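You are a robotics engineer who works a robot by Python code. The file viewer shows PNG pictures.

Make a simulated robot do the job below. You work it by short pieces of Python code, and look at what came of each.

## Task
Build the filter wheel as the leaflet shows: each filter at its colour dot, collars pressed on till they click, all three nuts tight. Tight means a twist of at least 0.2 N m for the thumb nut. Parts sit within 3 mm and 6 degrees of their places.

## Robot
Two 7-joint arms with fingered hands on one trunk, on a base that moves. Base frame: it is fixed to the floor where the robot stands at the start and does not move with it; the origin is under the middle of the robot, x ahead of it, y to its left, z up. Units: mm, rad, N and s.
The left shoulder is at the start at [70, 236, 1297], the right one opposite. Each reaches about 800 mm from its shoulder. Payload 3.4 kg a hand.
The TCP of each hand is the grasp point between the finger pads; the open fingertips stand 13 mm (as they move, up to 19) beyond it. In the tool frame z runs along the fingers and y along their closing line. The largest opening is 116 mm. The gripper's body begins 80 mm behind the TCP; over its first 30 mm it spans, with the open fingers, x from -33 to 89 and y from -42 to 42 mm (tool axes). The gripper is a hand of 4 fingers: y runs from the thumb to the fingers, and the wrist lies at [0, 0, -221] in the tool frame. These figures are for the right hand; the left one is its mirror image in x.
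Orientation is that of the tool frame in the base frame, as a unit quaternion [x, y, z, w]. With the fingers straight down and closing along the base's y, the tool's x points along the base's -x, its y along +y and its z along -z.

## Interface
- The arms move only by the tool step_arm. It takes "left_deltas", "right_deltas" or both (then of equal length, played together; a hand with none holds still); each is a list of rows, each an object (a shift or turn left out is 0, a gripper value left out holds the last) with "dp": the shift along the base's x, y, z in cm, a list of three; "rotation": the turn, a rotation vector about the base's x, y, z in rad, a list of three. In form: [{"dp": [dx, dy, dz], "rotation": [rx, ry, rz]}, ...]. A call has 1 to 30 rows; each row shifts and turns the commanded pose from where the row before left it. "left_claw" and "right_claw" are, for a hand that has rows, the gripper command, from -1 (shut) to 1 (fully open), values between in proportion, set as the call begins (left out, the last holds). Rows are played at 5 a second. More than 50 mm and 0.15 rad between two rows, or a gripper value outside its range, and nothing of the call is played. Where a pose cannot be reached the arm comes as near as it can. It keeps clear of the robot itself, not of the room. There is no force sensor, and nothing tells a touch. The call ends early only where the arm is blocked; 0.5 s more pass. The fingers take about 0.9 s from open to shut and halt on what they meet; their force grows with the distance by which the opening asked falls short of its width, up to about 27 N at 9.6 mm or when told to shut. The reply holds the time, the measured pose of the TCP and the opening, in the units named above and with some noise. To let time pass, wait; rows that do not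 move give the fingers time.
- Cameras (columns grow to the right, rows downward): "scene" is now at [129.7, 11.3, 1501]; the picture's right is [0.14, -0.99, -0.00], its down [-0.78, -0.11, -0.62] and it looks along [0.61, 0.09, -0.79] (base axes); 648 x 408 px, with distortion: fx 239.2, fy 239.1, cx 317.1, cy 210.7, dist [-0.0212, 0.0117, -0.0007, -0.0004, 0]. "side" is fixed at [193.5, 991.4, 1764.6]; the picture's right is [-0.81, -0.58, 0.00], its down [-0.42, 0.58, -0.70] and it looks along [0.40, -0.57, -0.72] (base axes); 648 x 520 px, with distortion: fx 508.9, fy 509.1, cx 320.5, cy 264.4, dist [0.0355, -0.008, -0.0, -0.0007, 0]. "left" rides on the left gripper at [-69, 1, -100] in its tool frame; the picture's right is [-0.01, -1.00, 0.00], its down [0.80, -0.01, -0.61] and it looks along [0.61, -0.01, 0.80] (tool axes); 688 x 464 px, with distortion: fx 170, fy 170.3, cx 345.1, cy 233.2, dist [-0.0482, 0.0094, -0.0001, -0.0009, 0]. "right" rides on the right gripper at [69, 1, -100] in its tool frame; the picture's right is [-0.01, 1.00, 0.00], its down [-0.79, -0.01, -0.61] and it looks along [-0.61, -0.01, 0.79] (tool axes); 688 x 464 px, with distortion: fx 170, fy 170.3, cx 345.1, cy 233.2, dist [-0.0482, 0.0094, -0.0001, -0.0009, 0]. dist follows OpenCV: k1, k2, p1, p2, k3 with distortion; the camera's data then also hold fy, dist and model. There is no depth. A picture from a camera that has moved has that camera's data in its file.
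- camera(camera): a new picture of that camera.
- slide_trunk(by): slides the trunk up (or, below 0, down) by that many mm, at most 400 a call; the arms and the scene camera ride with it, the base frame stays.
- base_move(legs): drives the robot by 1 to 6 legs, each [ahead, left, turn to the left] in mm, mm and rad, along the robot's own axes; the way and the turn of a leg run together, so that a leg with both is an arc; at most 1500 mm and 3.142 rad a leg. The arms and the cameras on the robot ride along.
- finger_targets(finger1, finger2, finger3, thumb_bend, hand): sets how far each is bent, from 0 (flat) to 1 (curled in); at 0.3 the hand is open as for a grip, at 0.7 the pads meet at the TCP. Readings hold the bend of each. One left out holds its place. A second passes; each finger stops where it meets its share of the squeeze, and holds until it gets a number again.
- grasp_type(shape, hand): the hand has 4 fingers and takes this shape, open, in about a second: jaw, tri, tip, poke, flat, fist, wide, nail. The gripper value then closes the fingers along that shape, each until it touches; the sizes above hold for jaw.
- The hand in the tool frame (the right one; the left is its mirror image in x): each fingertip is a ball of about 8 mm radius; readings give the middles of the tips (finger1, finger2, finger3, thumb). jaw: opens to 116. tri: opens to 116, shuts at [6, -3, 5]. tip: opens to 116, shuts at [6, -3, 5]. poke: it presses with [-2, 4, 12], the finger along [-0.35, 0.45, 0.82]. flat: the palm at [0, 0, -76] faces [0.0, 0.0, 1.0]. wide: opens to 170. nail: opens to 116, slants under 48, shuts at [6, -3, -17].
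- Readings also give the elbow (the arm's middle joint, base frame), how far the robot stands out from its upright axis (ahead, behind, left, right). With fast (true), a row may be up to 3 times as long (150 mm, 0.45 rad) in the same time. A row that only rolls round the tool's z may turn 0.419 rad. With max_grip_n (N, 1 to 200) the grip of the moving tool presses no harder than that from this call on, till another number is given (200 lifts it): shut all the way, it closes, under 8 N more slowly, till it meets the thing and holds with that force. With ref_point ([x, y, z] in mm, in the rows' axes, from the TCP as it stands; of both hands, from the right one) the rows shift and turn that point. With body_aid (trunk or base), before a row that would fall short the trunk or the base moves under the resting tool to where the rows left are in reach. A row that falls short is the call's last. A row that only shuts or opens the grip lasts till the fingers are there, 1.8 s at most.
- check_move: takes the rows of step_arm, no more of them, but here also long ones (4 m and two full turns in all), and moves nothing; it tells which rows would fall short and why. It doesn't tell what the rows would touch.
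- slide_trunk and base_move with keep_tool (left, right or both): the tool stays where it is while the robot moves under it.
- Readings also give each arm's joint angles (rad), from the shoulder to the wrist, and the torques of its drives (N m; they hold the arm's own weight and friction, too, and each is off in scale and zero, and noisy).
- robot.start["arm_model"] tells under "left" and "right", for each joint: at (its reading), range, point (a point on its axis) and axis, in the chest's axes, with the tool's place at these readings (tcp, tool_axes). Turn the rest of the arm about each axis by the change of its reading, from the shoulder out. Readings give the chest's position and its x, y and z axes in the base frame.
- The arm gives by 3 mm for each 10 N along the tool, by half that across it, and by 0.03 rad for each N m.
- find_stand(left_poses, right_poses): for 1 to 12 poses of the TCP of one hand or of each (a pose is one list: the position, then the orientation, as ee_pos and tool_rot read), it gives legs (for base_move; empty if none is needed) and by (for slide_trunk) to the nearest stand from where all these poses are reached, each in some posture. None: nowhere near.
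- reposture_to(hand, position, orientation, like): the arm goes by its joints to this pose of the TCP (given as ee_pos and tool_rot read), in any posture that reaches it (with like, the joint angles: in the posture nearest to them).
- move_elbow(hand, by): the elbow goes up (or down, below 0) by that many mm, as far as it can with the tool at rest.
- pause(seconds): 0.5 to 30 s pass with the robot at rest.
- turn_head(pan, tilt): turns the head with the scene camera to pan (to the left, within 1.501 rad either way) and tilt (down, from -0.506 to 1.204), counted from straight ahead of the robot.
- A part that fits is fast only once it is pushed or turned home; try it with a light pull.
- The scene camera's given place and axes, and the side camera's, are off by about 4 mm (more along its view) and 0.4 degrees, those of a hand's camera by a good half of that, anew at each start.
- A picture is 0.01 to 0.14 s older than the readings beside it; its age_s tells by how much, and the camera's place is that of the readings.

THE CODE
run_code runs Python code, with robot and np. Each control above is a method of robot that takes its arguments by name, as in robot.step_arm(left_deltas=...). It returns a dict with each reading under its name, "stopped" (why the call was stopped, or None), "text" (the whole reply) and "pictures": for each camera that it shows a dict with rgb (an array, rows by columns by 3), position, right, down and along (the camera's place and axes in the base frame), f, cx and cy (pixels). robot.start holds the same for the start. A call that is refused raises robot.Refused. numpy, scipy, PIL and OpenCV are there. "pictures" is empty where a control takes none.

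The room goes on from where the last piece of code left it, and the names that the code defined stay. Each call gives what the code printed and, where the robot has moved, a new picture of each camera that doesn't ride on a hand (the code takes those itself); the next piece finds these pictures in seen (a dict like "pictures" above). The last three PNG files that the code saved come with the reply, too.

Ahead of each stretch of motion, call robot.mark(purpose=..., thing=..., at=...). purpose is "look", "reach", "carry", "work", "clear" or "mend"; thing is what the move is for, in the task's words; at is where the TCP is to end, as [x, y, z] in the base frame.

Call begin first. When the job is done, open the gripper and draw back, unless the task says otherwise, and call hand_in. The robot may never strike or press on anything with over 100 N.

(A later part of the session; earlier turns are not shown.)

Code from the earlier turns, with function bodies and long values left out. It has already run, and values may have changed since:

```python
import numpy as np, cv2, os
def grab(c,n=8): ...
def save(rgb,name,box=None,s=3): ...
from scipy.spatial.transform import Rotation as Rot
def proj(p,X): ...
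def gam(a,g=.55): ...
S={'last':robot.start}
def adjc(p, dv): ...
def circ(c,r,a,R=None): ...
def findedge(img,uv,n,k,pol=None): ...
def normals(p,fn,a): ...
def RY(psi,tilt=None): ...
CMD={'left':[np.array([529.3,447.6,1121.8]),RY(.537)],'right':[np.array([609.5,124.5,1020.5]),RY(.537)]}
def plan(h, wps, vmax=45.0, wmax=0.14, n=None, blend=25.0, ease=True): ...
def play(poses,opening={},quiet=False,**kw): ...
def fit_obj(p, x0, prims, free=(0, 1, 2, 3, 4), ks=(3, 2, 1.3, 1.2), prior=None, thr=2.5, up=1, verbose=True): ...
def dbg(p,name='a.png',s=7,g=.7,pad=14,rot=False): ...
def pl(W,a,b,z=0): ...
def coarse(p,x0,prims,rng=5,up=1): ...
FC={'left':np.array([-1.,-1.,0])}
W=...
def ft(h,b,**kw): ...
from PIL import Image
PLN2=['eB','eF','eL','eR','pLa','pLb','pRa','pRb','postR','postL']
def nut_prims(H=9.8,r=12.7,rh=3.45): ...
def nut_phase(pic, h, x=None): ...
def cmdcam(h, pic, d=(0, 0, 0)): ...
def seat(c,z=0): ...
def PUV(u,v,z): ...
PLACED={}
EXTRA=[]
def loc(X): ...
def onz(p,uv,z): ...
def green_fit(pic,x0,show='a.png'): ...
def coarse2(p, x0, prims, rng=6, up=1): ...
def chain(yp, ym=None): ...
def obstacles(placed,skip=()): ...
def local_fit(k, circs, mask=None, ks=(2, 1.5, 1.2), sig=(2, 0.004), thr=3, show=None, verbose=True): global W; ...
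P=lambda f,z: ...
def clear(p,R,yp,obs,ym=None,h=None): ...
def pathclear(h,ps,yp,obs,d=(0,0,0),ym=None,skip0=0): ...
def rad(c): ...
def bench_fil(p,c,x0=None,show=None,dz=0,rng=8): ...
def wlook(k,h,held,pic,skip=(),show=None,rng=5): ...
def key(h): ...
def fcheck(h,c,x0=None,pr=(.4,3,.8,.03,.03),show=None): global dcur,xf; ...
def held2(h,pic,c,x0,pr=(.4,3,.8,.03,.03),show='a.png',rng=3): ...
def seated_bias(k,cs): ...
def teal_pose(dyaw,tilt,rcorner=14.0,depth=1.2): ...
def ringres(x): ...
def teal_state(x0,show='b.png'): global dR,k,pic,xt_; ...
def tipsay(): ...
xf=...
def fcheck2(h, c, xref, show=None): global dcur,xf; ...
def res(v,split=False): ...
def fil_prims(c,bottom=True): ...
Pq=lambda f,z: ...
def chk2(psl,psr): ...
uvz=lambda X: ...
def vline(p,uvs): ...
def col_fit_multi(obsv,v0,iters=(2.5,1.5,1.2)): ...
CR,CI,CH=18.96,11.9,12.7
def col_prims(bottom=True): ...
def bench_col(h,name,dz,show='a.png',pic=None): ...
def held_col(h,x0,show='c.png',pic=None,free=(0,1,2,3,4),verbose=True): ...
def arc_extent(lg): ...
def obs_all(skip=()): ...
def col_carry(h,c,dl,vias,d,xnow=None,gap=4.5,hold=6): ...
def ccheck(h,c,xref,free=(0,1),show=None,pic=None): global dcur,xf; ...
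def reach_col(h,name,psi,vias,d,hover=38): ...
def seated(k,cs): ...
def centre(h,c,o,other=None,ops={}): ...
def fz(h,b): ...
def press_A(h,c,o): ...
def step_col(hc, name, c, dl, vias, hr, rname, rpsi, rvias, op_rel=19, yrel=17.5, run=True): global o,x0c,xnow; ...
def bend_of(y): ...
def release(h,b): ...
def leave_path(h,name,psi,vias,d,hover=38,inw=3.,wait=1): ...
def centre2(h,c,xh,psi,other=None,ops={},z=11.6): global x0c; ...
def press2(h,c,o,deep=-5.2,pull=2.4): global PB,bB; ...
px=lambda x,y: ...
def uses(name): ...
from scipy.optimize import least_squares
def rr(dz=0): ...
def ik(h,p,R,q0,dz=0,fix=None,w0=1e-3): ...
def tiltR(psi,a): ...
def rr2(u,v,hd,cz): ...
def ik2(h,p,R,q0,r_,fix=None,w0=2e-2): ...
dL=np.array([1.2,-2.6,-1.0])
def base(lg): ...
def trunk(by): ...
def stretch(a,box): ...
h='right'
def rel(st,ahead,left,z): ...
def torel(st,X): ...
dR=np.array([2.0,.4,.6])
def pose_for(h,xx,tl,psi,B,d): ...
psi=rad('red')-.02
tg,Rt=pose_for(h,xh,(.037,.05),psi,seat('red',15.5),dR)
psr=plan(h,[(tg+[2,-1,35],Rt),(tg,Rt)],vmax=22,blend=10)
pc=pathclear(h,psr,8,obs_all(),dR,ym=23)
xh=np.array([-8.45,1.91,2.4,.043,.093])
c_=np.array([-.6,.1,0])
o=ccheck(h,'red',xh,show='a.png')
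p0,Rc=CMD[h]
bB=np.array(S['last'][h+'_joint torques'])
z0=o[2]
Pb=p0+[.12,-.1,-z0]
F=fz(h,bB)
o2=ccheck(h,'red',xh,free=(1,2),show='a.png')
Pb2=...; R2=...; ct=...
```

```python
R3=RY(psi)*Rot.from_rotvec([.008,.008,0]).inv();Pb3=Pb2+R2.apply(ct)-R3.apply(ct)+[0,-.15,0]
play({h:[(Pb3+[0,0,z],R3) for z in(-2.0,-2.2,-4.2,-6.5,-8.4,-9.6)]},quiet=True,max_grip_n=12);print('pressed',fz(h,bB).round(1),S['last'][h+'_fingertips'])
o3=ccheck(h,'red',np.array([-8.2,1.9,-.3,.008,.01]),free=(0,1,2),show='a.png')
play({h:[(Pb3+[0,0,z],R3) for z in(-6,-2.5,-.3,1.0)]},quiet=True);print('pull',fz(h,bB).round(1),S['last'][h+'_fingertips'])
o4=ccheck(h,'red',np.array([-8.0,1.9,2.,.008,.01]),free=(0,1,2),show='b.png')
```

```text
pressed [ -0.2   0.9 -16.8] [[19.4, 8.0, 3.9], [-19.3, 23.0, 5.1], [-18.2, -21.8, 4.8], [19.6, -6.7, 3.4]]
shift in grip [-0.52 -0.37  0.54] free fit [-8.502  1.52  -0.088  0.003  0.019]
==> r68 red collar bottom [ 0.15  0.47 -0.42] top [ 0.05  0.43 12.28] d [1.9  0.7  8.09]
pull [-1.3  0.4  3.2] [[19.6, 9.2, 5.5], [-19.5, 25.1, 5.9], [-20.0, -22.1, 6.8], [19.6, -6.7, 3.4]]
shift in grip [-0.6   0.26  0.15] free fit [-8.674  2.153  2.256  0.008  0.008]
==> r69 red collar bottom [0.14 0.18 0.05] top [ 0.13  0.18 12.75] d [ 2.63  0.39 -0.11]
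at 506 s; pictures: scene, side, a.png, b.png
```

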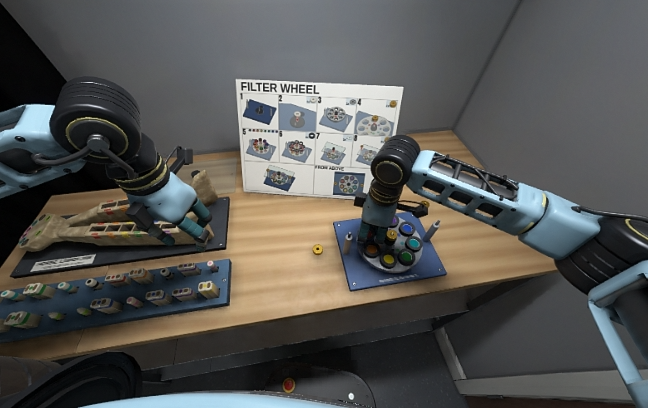

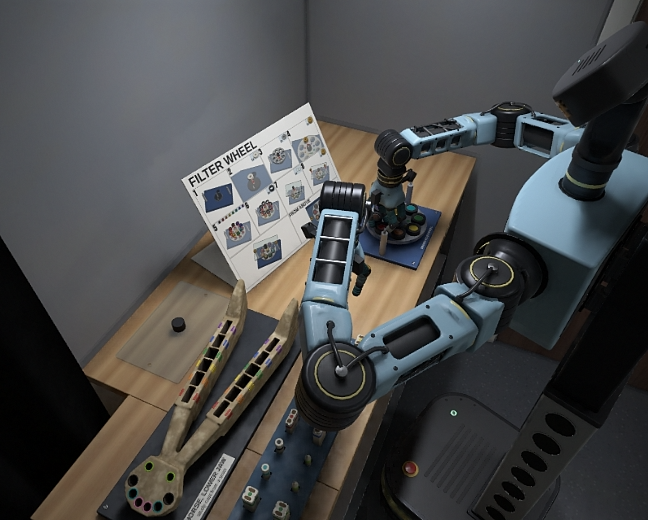

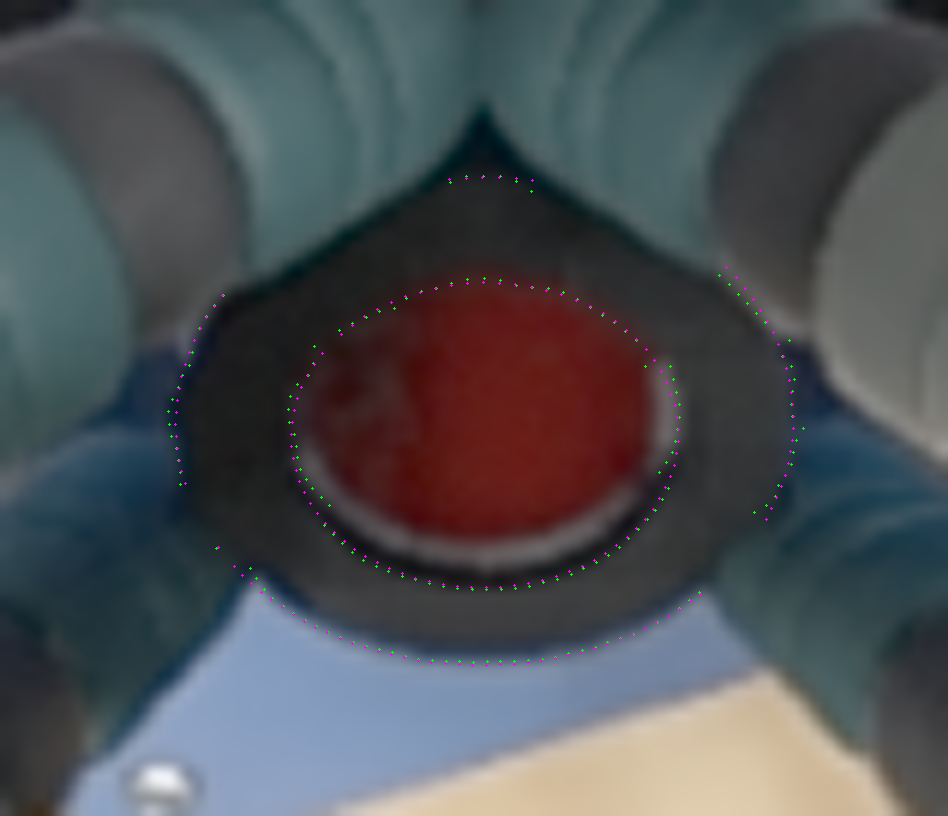

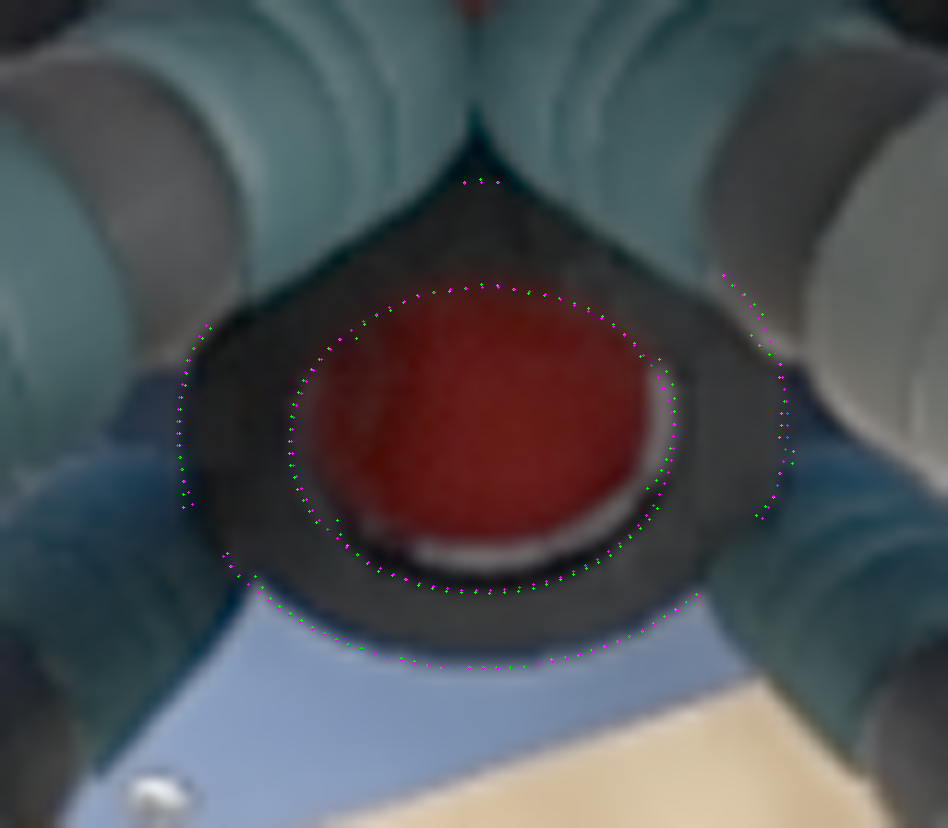

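```python
robot.mark(purpose='clear',thing='collar',at=CMD['right'][0].tolist())
r=ft('right',None,finger2=bend_of(30),finger3=bend_of(28));print(fz('right',bB).round(1))
o=ccheck('right','red',xf+[0,0,.8,0,0],free=(0,1,2));PLACED['red']='collar'
```

```text
right t 506.8 pos [622.6 104.9 905.7] err [ 0.4 -0.7  1.3] rerr [ 0.003 -0.003 -0.003] yaw 1.33 open 0.9 
  q [1.269, 0.501, -1.417, 1.709, 1.318, -1.6, -1.836] tq [10.72, -0.42, 6.32, 0.86, 0.01, 0.07, -0.14] 
  elbow [448.9, -151.1, 1121.9] tips [[19.6, 9.2, 5.5], [-19.2, 30.5, 4.8], [-19.2, -30.5, 5.4], [19.6, -6.7, 3.4]] [0.69, 0.54, 0.55, 0.72]
[-0.3 -0.3  0.7]
shift in grip [-0.46  0.23  0.02] free fit [-9.292  2.379  3.326  0.008 -0.001]
==> r70 red collar bottom [ 0.12  0.36 -0.22] top [ 0.09  0.36 12.48] d [2.71 0.05 0.44]
at 507 s; pictures: scene, side
```

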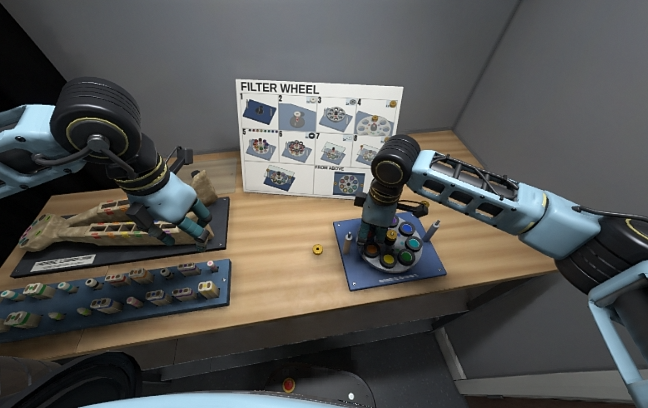

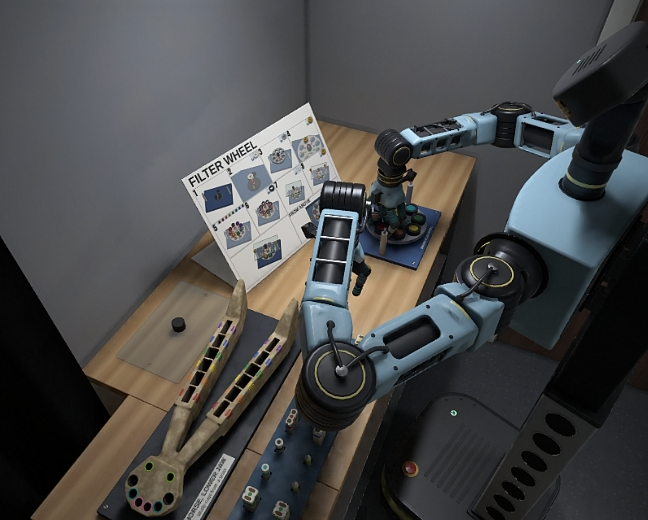

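```python
ps_=grab('side',30);PS=adjc(ps_,np.array([W[f'm_side{j}'] for j in range(6)]))
box=(105,270,245,395);b_=ps_['rgb'][box[1]:box[3],box[0]:box[2]];save((b_-20)/150*255,'a.png',s=8)
psn=grab('scene',20);save(gam(psn['rgb'],.8)[70:210,225:415],'b.png',s=7)
print({k:round(v,2) for k,v in W.items() if 'cov' in k or 'knob' in k or 'post' in k or 'stud' in k or 'nutA' in k or 'nutR' in k})
print(EXTRA,PLN2)
```

```text
{'nutR_x': np.float64(753.46), 'nutR_y': np.float64(-73.11), 'nutA_x': np.float64(597.75), 'nutA_y': np.float64(230.41), 'p_postLx': np.float64(592.41), 'p_postLy': np.float64(160.59), 'p_postLz': np.float64(951.01), 'p_postRx': np.float64(633.56), 'p_postRy': np.float64(-45.95), 'p_postRz': np.float64(951.0), 'p_nutRx': np.float64(752.38), 'p_nutRy': np.float64(-71.99), 'p_nutRz': np.float64(865.19), 'p_nutAx': np.float64(597.35), 'p_nutAy': np.float64(230.35), 'p_nutAz': np.float64(866.13), 'post_R': 105.0, 'post_r': np.float64(7.91), 'post_h': np.float64(71.62)}
[] ['eB', 'eF', 'eL', 'eR', 'pLa', 'pLb', 'pRa', 'pRb', 'postR', 'postL']
at 507 s; pictures: a.png, b.png
```

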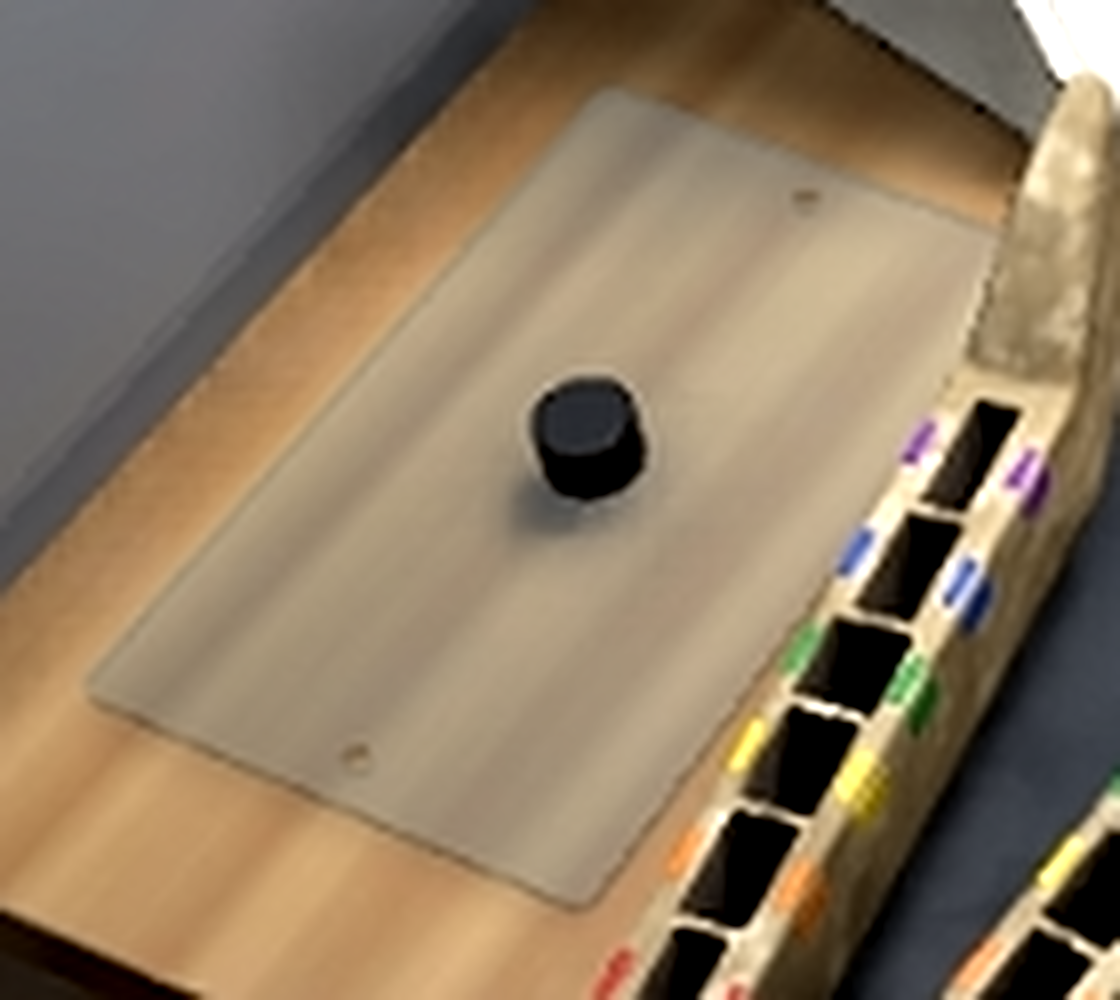

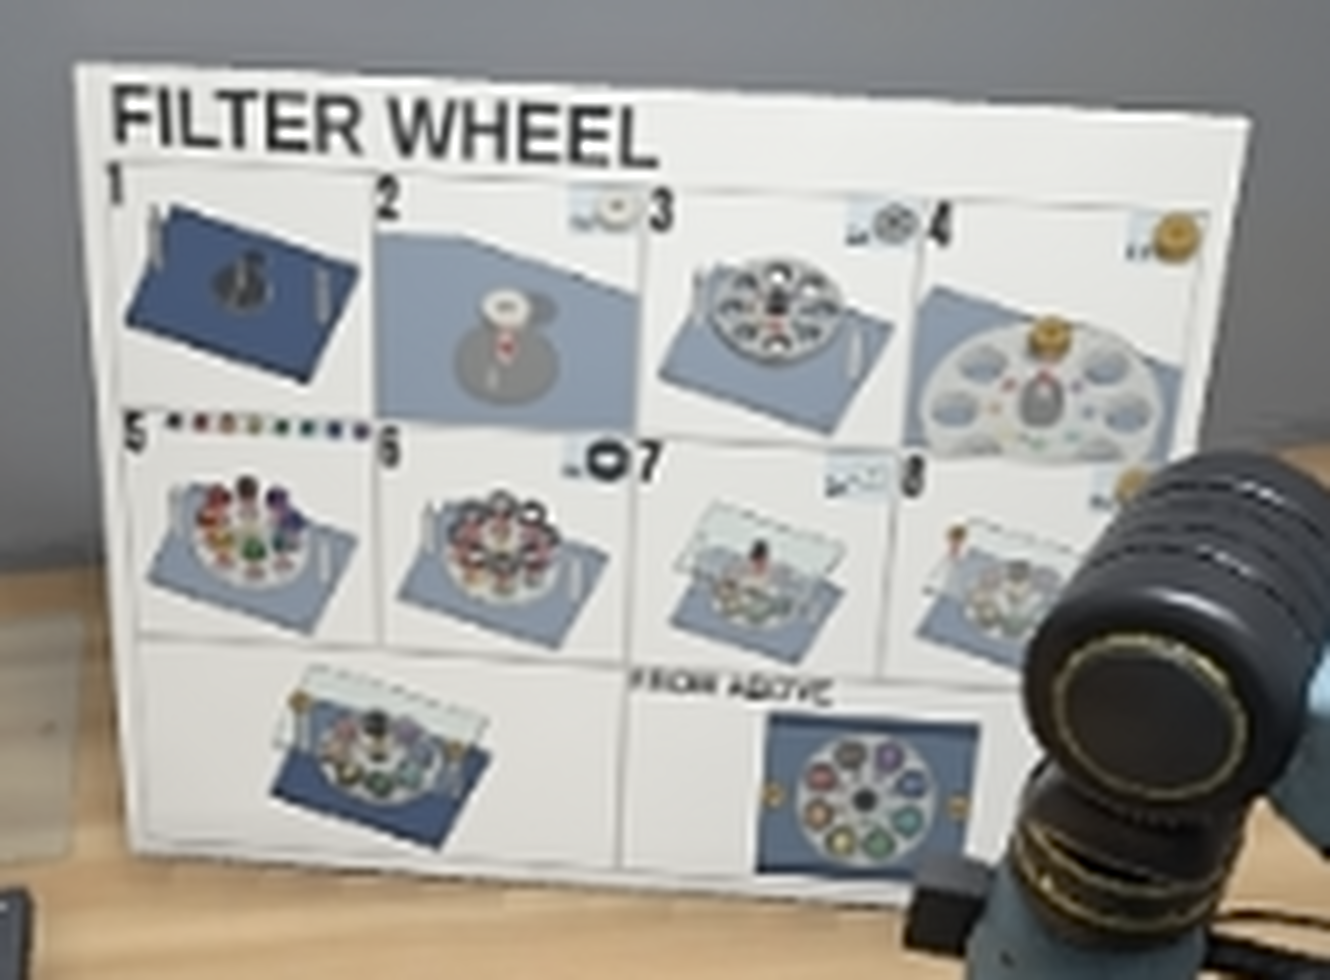

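```python
px=lambda x,y:(box[0]+(x+.5)/8-.5,box[1]+(y+.5)/8-.5)
zt=W['zt']
P_={n:onz(PS,px(*uv),zt+z) for n,uv,z in(('h1',(805,198),3),('h2',(356,757),3),('c1',(603,83),3),('c2',(83,695),3),('c3',(587,917),3),('kb',(590,458),4))}
for n,v_ in P_.items(): print(n,v_.round(1),uvz(v_))
mid=(P_['h1']+P_['h2'])/2;dd=P_['h2']-P_['h1'];print('mid',mid.round(1),uvz(mid),np.linalg.norm(dd),np.arctan2(dd[1],dd[0])-np.pi/2,'plate',np.arctan2(*(pl(W,0,105)-pl(W,0,-105))[[1,0]])-np.pi/2)
for z in(18,20,22,24,26): print(z,(onz(PS,px(585,416),zt+z)-mid).round(1))
print([np.linalg.norm(onz(PS,px(531,425),zt+22)-onz(PS,px(640,410),zt+22))])
for n,uv in(('stand a',(815,0)),('stand b',(1020,130))): print(n,uvz(onz(PS,px(*uv),zt)))
print('leaflet top left',[uvz(onz(PS,(182,180),z)) for z in(1118,)],'bottom left',uvz(onz(PS,(243,288),zt)),'stand corner',uvz(onz(PS,(191,259),zt)))
KN=np.r_[mid[:2],zt+22];psiC=np.arctan2(dd[1],dd[0])-np.pi/2
for a in(0,.1,.2):
    R_=tiltR(psiC,-a);print('tool z',uvz(R_.apply([0,0,100.])))
    p_=KN+[0,0,-7]-R_.apply([-19,0,4.5])
    for q3 in(-1.2,-1.5,-1.8):
        q_,e,pts=ik2('left',p_,R_,np.array([1.4,.5,-1.5,1,-1.6,1.5,0]),S['last'],(2,q3));print(a,q_.round(2),round(e,3),'elbow',uvz(pts[3]),'wrist',uvz(pts[5]))
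```

```text
h1 [863.7 514.1 855.1] [945.9 339.8 855.1]
h2 [822.3 719.9 855.1] [944.6 549.8 855.1]
c1 [945.3 516.4 855.1] [1026.5  326.5  855.1]
c2 [895.2 748.2 855.1] [1021.5  563.6  855.1]
c3 [738.6 718.3 855.1] [862.1 564.1 855.1]
kb [843.9 617.5 856.1] [946.2 445.1 856.1]
mid [843.  617.  855.1] [945.3 444.8 855.1] 209.96094508374958 0.19830081823464596 plate 0.19678825125506383
18 [ 2.6 -2.9 15. ]
20 [ 1.1 -2.1 17. ]
22 [-0.3 -1.2 19. ]
24 [-1.8 -0.4 21. ]
26 [-3.3  0.5 23. ]
[np.float64(29.117580536380004)]
stand a [989.9 268.6 852.1]
stand b [904.4 288.4 852.1]
leaflet top left [array([1002.1,  266.4, 1118. ])] bottom left [877.1 283.6 852.1] stand corner [1045.4  253.8  852.1]
tool z [   0.    0. -100.]
0 [ 1.34  0.49 -1.2   0.2  -1.87  1.42 -1.56] 0.006 elbow [ 625.8  417.1 1146. ] wrist [ 924.8  444.4 1093.2]
0 [ 1.37  0.5  -1.5   0.2  -1.58  1.39 -1.56] 0.006 elbow [ 625.8  417.1 1146. ] wrist [ 924.8  444.4 1093.2]
0 [ 1.41  0.49 -1.8   0.2  -1.3   1.36 -1.56] 0.006 elbow [ 625.8  417.1 1146. ] wrist [ 924.8  444.4 1093.2]
tool z [ 10.    0.1 -99.5]
0.1 [ 1.22  0.76 -1.2   0.73 -1.86  1.37 -1.32] 0.0 elbow [ 604.9  490.2 1129.2] wrist [ 903.7  444.4 1090.1]
0.1 [ 1.34  0.78 -1.5   0.73 -1.64  1.29 -1.3 ] 0.0 elbow [ 607.9  492.2 1146.5] wrist [ 903.7  444.4 1090.1]
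0.1 [ 1.46  0.77 -1.8   0.73 -1.42  1.21 -1.31] 0.0 elbow [ 611.4  490.1 1163.5] wrist [ 903.7  444.4 1090.1]
tool z [ 19.9   0.1 -98. ]
0.2 [ 1.16  0.87 -1.2   0.95 -1.88  1.27 -1.2 ] 0.0 elbow [ 589.3  520.9 1125. ] wrist [ 881.7  444.3 1084.8]
0.2 [ 1.31  0.9  -1.5   0.95 -1.7   1.19 -1.18] 0.0 elbow [ 593.6  522.8 1146.5] wrist [ 881.7  444.3 1084.8]
0.2 [ 1.47  0.89 -1.8   0.95 -1.52  1.1  -1.18] 0.0 elbow [ 598.2  520.2 1167.4] wrist [ 881.7  444.3 1084.8]
at 507 s; pictures: none, as the robot has not moved
```

```python
PIN={'left':np.array([-19,0,4.5]),'right':np.array([19,0,4.5])}
Rk=tiltR(psiC,-.09);hovL=KN+[0,0,35]-Rk.apply(PIN['left'])
pl0,Rl=CMD['left']
psl=plan('left',[(PUV(740,430,1045),RY(.05)),(PUV(880,445,1030),Rk),(hovL+[0,0,30],Rk),(hovL,Rk)],vmax=38,blend=20)
def obs2(skip=()):
    o=obs_all(skip);o['horn2']=(PUV(818,364,0),16,995);return o
print(len(psl),pathclear('left',psl,30,obs2(),dL))
p0,Rc=CMD['right'];ex=Rc.apply([1,0,0])
pre=[(p0+ex*1.0+[0,0,.8],Rc),(p0+ex*1.5+[0,0,5],Rc),(p0+ex*1.5+[0,0,13],Rc)]
NR=np.array([752.9,-72.5,866.2]);Rn=RY(1.0);hovR=NR+[0,0,30]-Rn.apply(PIN['right'])-dR
keep=CMD['right'];CMD['right']=list(pre[-1])
ps=plan('right',[(p0+[3,-3,45],RY(1.33)),(np.array([680,50,975.]),RY(1.25)),(hovR+[-8,20,65],Rn),(hovR,Rn)],vmax=36,blend=15);CMD['right']=keep
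psr=pre+ps;print(len(psr),pathclear('right',psr,9,obs2(),dR,ym=30))
for hh,pp in(('left',psl),('right',psr)):
    q_=np.array(S['last'][hh+'_joint angles'])
    for i,(p_,R_) in enumerate(pp):
        q_,e,pts=ik2(hh,p_,R_,q_,S['last'])
        if i%4==0 or i==len(pp)-1: print(hh,q_.round(2),round(e,3),'elbow',uvz(pts[3]),'tcp',uvz(p_))
print(chk2(psl,psr))
```

```text
13 [(34.9, 'horn'), (28.2, 'horn'), (28.8, 'horn'), (31.0, 'horn'), (34.3, 'horn'), (38.5, 'horn2'), (36.8, 'horn2'), (35.5, 'horn2'), (39.9, 'horn2'), (47.0, 'horn2'), (50.4, 'horn2'), (61.1, 'horn2'), (64.0, 'horn2')]
13 [(-0.5, 'red'), (0.3, 'red'), (2.1, 'red'), (9.3, 'nut'), (12.3, 'nut'), (27.8, 'nut'), (46.9, 'nut'), (56.6, 'purple'), (56.7, 'purple'), (65.8, 'purple'), (55.0, 'nutR'), (31.8, 'nutR'), (21.9, 'nutR')]
left [ 1.55  1.45 -1.32  2.37 -1.41  1.73 -0.67] 0.0 elbow [ 494.4  630.1 1199.2] tcp [ 620.2  357.5 1030.4]
left [ 1.55  1.36 -1.33  1.82 -1.52  1.78 -0.93] 0.0 elbow [ 515.7  616.3 1198.9] tcp [ 749.1  430.  1043.6]
left [ 1.54  1.01 -1.38  1.15 -1.69  1.63 -1.13] 0.0 elbow [ 583.5  547.1 1194.1] tcp [ 887.7  444.9 1014.5]
left [ 1.38  0.8  -1.42  0.78 -1.7   1.41 -1.29] 0.0 elbow [ 607.2  499.  1159.1] tcp [925.9 444.7 911.9]
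right [ 1.27  0.5  -1.42  1.7   1.32 -1.6  -1.84] 0.0 elbow [ 414.  -232.  1122.9] tcp [630.5 -16.  905.2]
right [ 1.35  0.51 -1.36  1.67  1.39 -1.69 -1.87] 0.0 elbow [ 417.7 -235.4 1145.5] tcp [643.3 -32.8 955.3]
right [ 1.42  0.49 -1.33  1.2   1.39 -1.68 -2.08] 0.0 elbow [ 423.1 -233.1 1163. ] tcp [ 714.7 -148.4  968.2]
right [ 1.35  0.42 -1.37  0.88  1.34 -1.53 -2.24] 0.0 elbow [ 432.5 -215.7 1141.7] tcp [ 736.3 -201.1  900.1]
every row is in reach
left fingertips at the last pose, as now bent (base frame): [[840.0, 625.0, 909.0], [799.0, 638.0, 906.0], [810.0, 580.0, 905.0], [842.0, 609.0, 909.0]]
right fingertips at the last pose, as now bent (base frame): [[742.0, -69.0, 896.0], [744.0, -25.0, 896.0], [796.0, -58.0, 896.0], [756.0, -78.0, 897.0]]
True
at 507 s; pictures: scene, side
```

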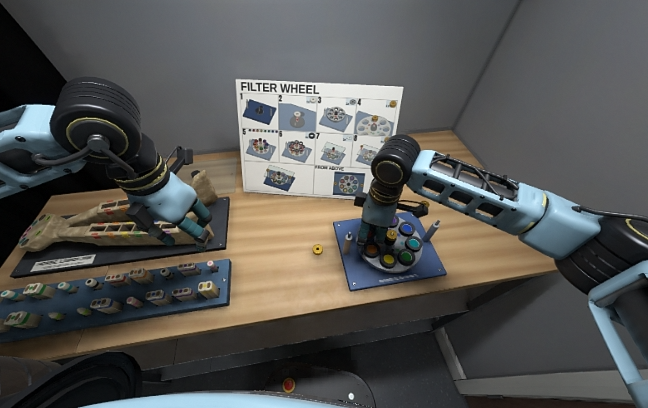

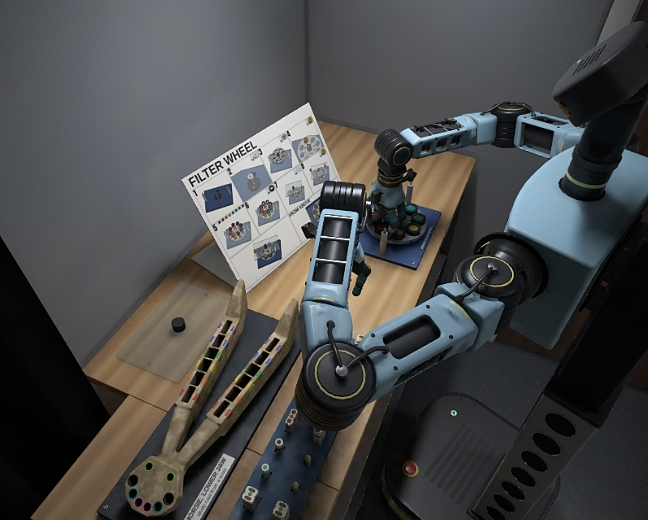

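```python
robot.mark(purpose='clear',thing='collar',at=pre[-1][0].tolist())
play({'right':pre},quiet=True)
robot.mark(purpose='reach',thing='cover',at=hovL.tolist())
r=play({'left':psl,'right':ps},{'left':46,'right':40},max_grip_n=30)
pic=grab('left',20);save(gam(pic['rgb'],.7),'a.png',s=2);picr=grab('right',20);save(gam(picr['rgb'],.7),'b.png',s=2)
```

```text
left t 512.1 pos [823.2 612.1 912.7] err [-0.9 -1.1  0.8] rerr [0.001 0.006 0.   ] yaw 0.199 open 46.0 
  q [1.375, 0.831, -1.393, 0.824, -1.717, 1.421, -1.274] tq [13.91, 1.74, 3.8, 0.64, -0.02, -0.13, 0.05] 
  elbow [493.4, 609.7, 1156.5] tips [[-18.9, 30.9, 4.0], [19.1, 31.2, 4.7], [18.7, -31.2, 4.2], [-19.3, -30.4, 5.4]] [0.54, 0.54, 0.54, 0.54]
right t 512.1 pos [760.8 -58.  901.1] err [-0.4 -1.1  1. ] rerr [-0.002 -0.001  0.006] yaw 1.006 open 39.2 
  q [1.358, 0.442, -1.391, 0.927, 1.361, -1.522, -2.22] tq [13.15, 0.39, 4.9, 0.42, 0.04, 0.04, -0.15] 
  elbow [464.4, -136.6, 1143.2] tips [[19.3, 28.3, 4.9], [-19.3, 28.3, 5.2], [-19.2, -27.6, 4.6], [19.3, -27.6, 5.6]] [0.56, 0.56, 0.56, 0.56]
at 512 s; pictures: scene, side, a.png, b.png
```

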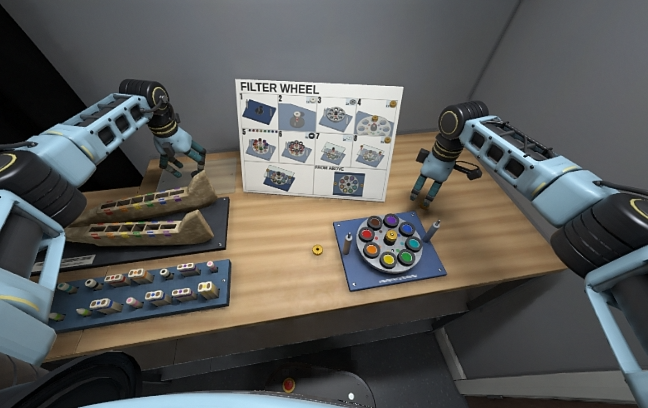

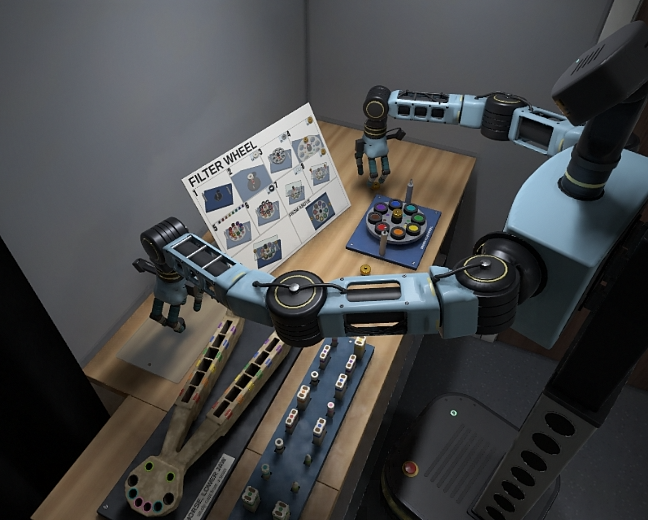

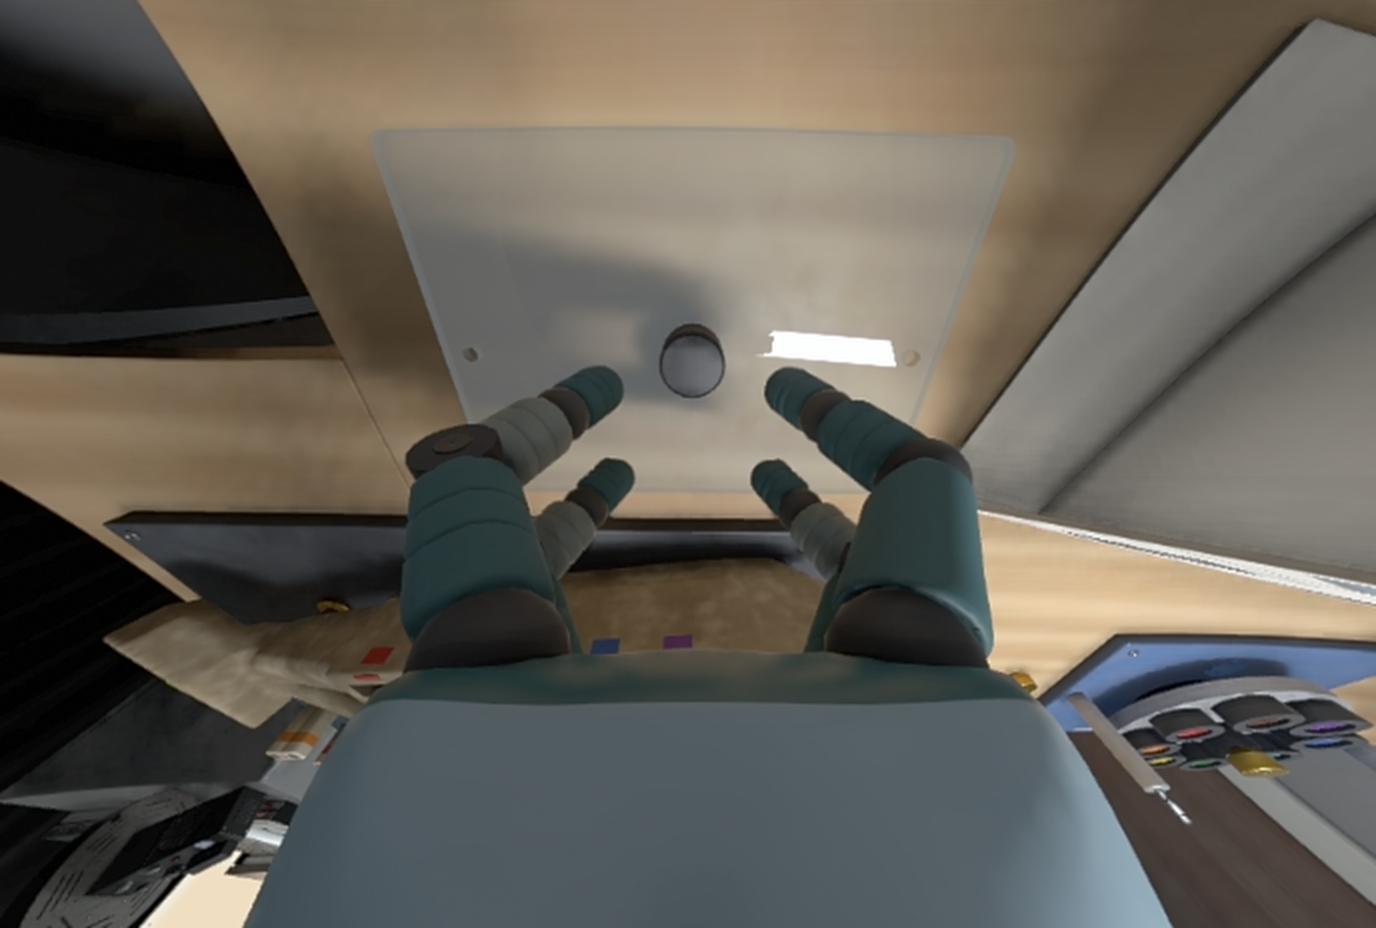

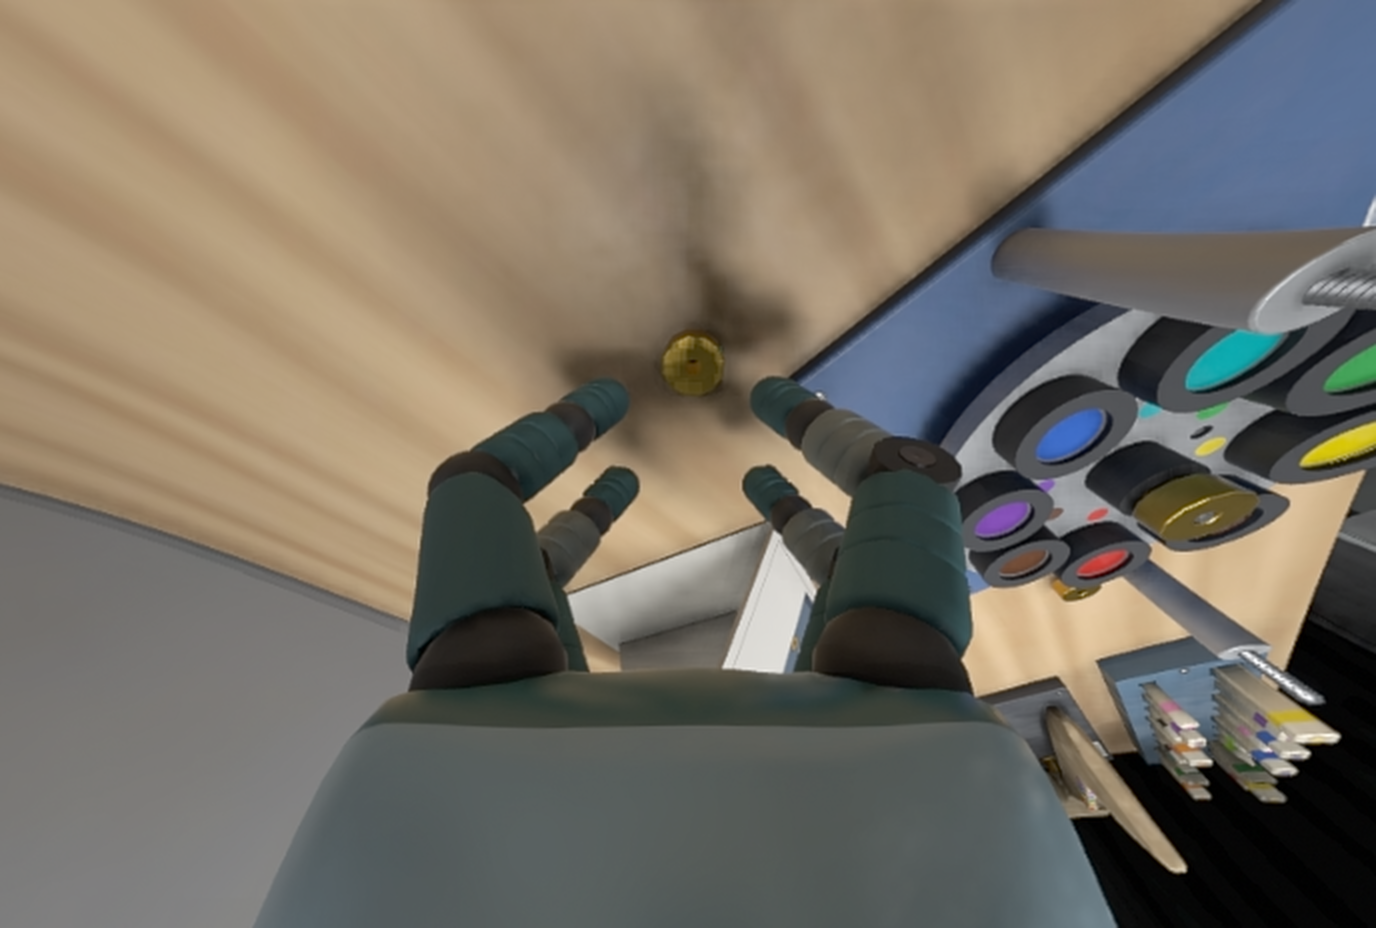

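```python
def tile(rgb,boxes,s,name,g=.7):
    ims=[np.clip(cv2.resize(gam(rgb,g)[b[1]:b[3],b[0]:b[2]].astype(np.float32),None,fx=s,fy=s,interpolation=cv2.INTER_CUBIC),0,255).astype(np.uint8) for b in boxes]
    Image.fromarray(np.concatenate(ims,1)).save(name)
tile(pic['rgb'],[(222,155,250,205),(322,155,372,205),(442,155,470,205)],14,'a.png')
tile(picr['rgb'],[(322,155,372,205)],16,'b.png',.55)
```

```text
at 512 s; pictures: a.png, b.png
```

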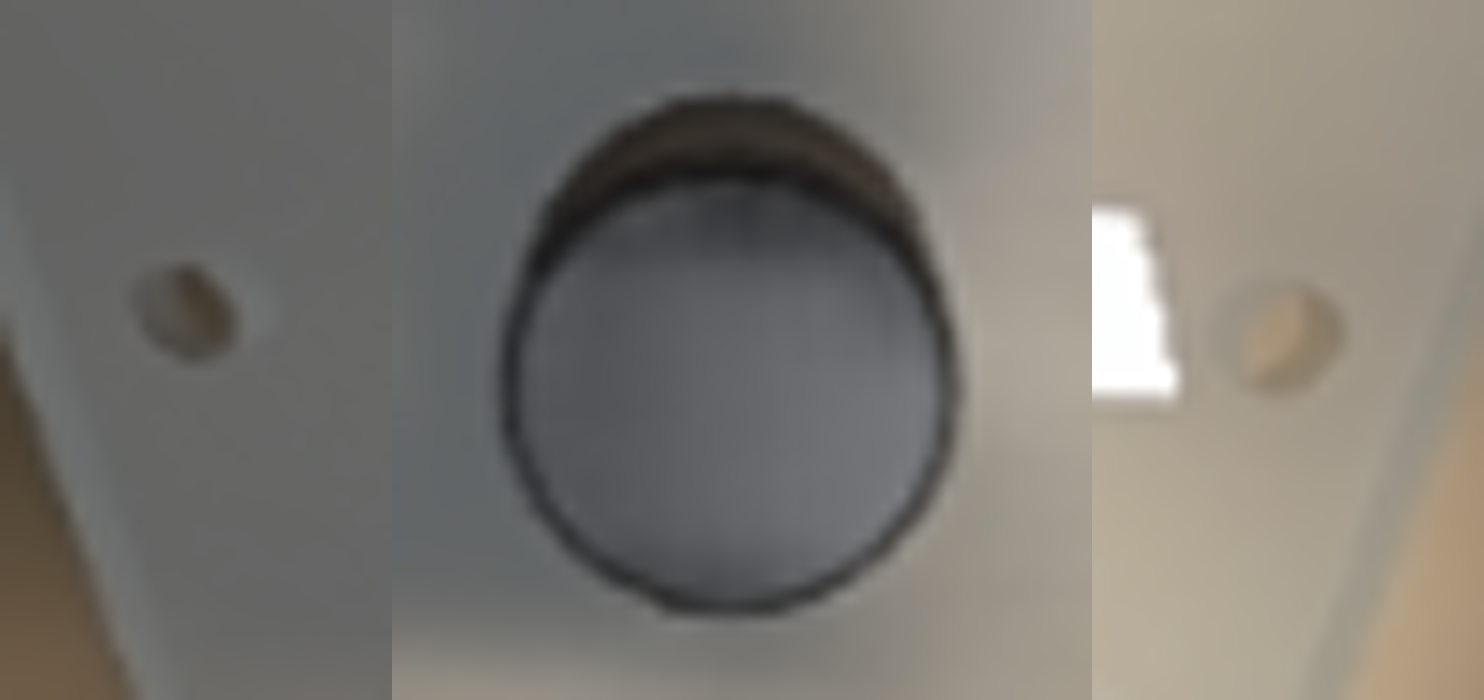

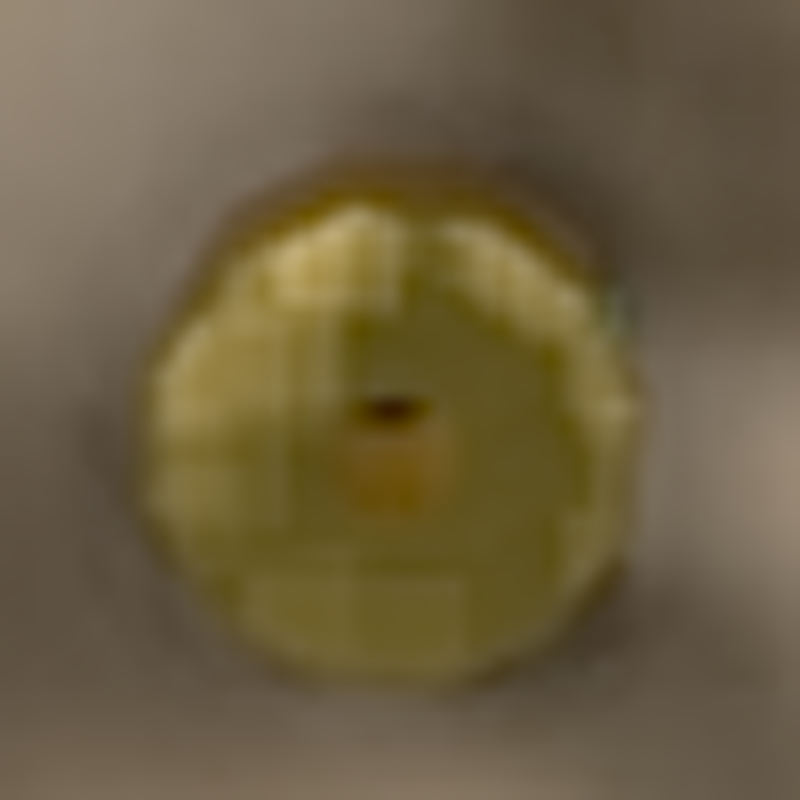

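```python
pc_=cmdcam('left',pic)
for z in(854,855,856,857,858):
    a_,b_=onz(pc_,(234.7,176.9),z),onz(pc_,(455.5,178.6),z);print(z,np.linalg.norm(a_-b_).round(2),((a_+b_)/2).round(2),round(np.arctan2(*(a_-b_)[[1,0]])-np.pi/2,4))
def fitcirc(p,c,r0,sel=None,pol=None,free_r=True,ks=(2,1.3,1.1),thr=1.,R=None):
    c=np.array(c,float);r=r0;img=np.asarray(p['rgb'],np.float32);Rm=np.eye(3) if R is None else R
    for kk in ks:
        a=np.linspace(0,2*np.pi,int(max(24,r*6)),endpoint=False);uv,n=normals(p,lambda b:circ(c,r,b,Rm),a);e,st,i_,o_=findedge(img,uv,n,kk,pol)
        d=(p['position']-c)@Rm;d=d[:2]/np.linalg.norm(d[:2]);cs=np.cos(a)*d[0]+np.sin(a)*d[1];ok=st>thr
        if sel: ok&=sel(cs)
        f=lambda v:((proj(p,circ(c+Rm@np.r_[v[:2],0],v[2] if free_r else r0,a[ok],Rm))-e[ok])*n[ok]).sum(1)
        s_=least_squares(f,[0,0,r],loss='cauchy',f_scale=.3);c=c+Rm@np.r_[s_.x[:2],0];r=s_.x[2] if free_r else r0
    S['dbg']=(proj(p,circ(c,r,a[ok],Rm)),e[ok]);return c,r,int(ok.sum()),float(np.median(np.abs(s_.fun)))
for uv in((234.7,176.9),(455.5,178.6)): print(fitcirc(pc_,onz(pc_,uv,856),3.7,pol=(-.6,0,.8),ks=(1.3,1.)))
for z in(872,875,878): print(z,fitcirc(pc_,onz(pc_,(345.75,182.6),z),13,sel=lambda cs:cs<.2,pol=(1,1,1)))
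# nut
prn=cmdcam('right',picr);x0=[*(NR-[2,0,.6]),0,0]
xn=fit_obj(prn,coarse(prn,x0,nut_prims(9.8)[:3],5),nut_prims(9.8)[:3],free=(0,1),ks=(1.8,1.2),thr=1.5);dbg(prn,'b.png',s=16,g=.5)
xt=CMD['right'][1].inv().apply(xn[:3]-CMD['right'][0])+FC['right'];print(xt,nut_phase(picr,'right',xt))
```

```text
854 213.23 [840.87 617.05 854.  ] 0.1997
855 211.93 [841.11 617.1  855.  ] 0.1997
856 210.63 [841.35 617.15 856.  ] 0.1997
857 209.33 [841.59 617.2  857.  ] 0.1997
858 208.03 [841.83 617.25 858.  ] 0.1997
(array([820.46127437, 720.39461293, 856.        ]), np.float64(3.2846039872582784), 24, 0.10380541060741827)
(array([861.91832416, 513.20777333, 856.        ]), np.float64(3.2459458328235447), 24, 0.07998256802304154)
872 (array([840.072329 , 616.7266234, 872.       ]), np.float64(14.23677992623965), 48, 0.04574662727391189)
875 (array([840.90228883, 616.9065207 , 875.        ]), np.float64(13.950899582631052), 47, 0.04831389550673905)
878 (array([841.71356875, 617.0854308 , 878.        ]), np.float64(13.648534296082305), 46, 0.048323322774693984)
fit [751.478 -69.027 865.6     0.      0.   ] sd [0.092 0.086] n [9, 12, 22] med px 0.289
[12.72887253  2.30596854 35.4       ] [(5.8, 0.27), (-0.5, 1.02)]
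at 512 s; pictures: b.png
```

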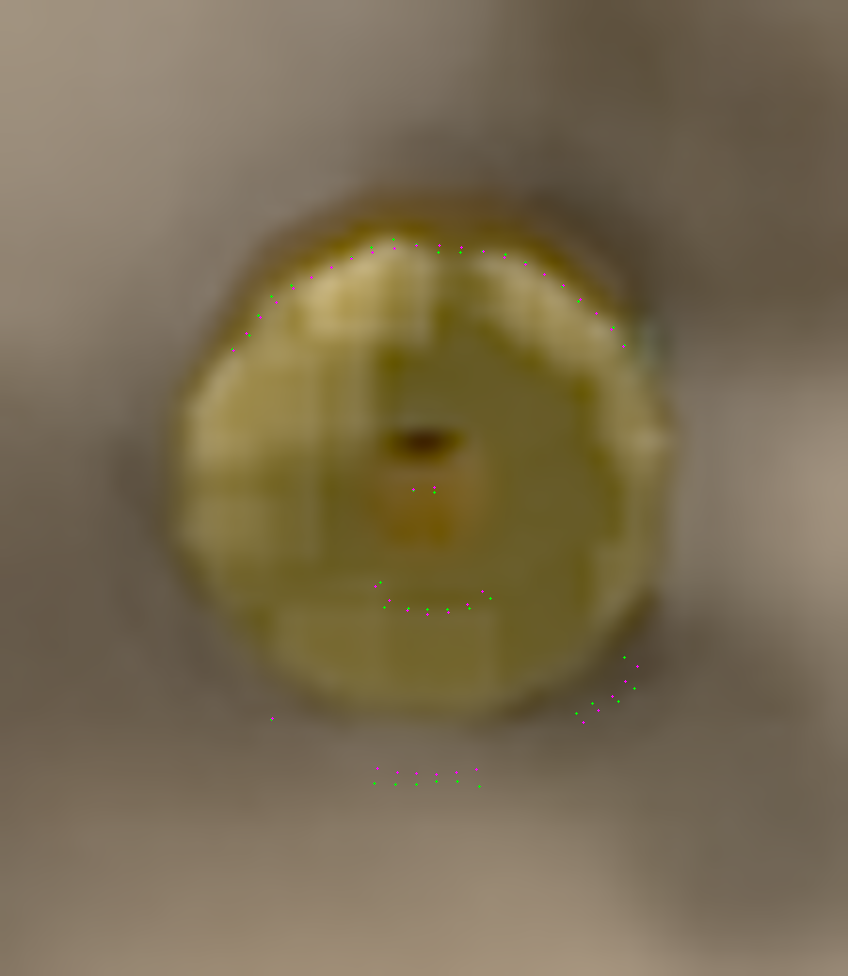

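```python
def nut_top(p,X,show=None,up=1,free=(0,1),H=9.8,thr=1.2):
    pr=[(0,12.7,lambda cs,i,o:cs<.1,None),(-H,12.7,lambda cs,i,o:cs>.45,None),(0,12.7,lambda cs,i,o:cs>.6,None)]
    x=fit_obj(p,[*X,0,0],pr,free=free,ks=(1.5,1.1),thr=thr,up=up,prior=(3,3,3,.1,.1))
    if show: dbg(p,show,s=16,g=.5)
    return x
xn=nut_top(prn,onz(prn,(346.0,182.4),865.6),'b.png',free=(0,1))
xt=CMD['right'][1].inv().apply(xn[:3]-CMD['right'][0])+FC['right'];print(xt,nut_phase(picr,'right',xt))
```

```text
fit [749.979 -71.708 865.6     0.      0.   ] sd [0.065 0.06 ] n [39, 22, 22] med px 0.256
[15.79438593  2.11895717 35.4       ] [(6.4, 0.27), (-5.8, 0.07)]
at 512 s; pictures: b.png
```

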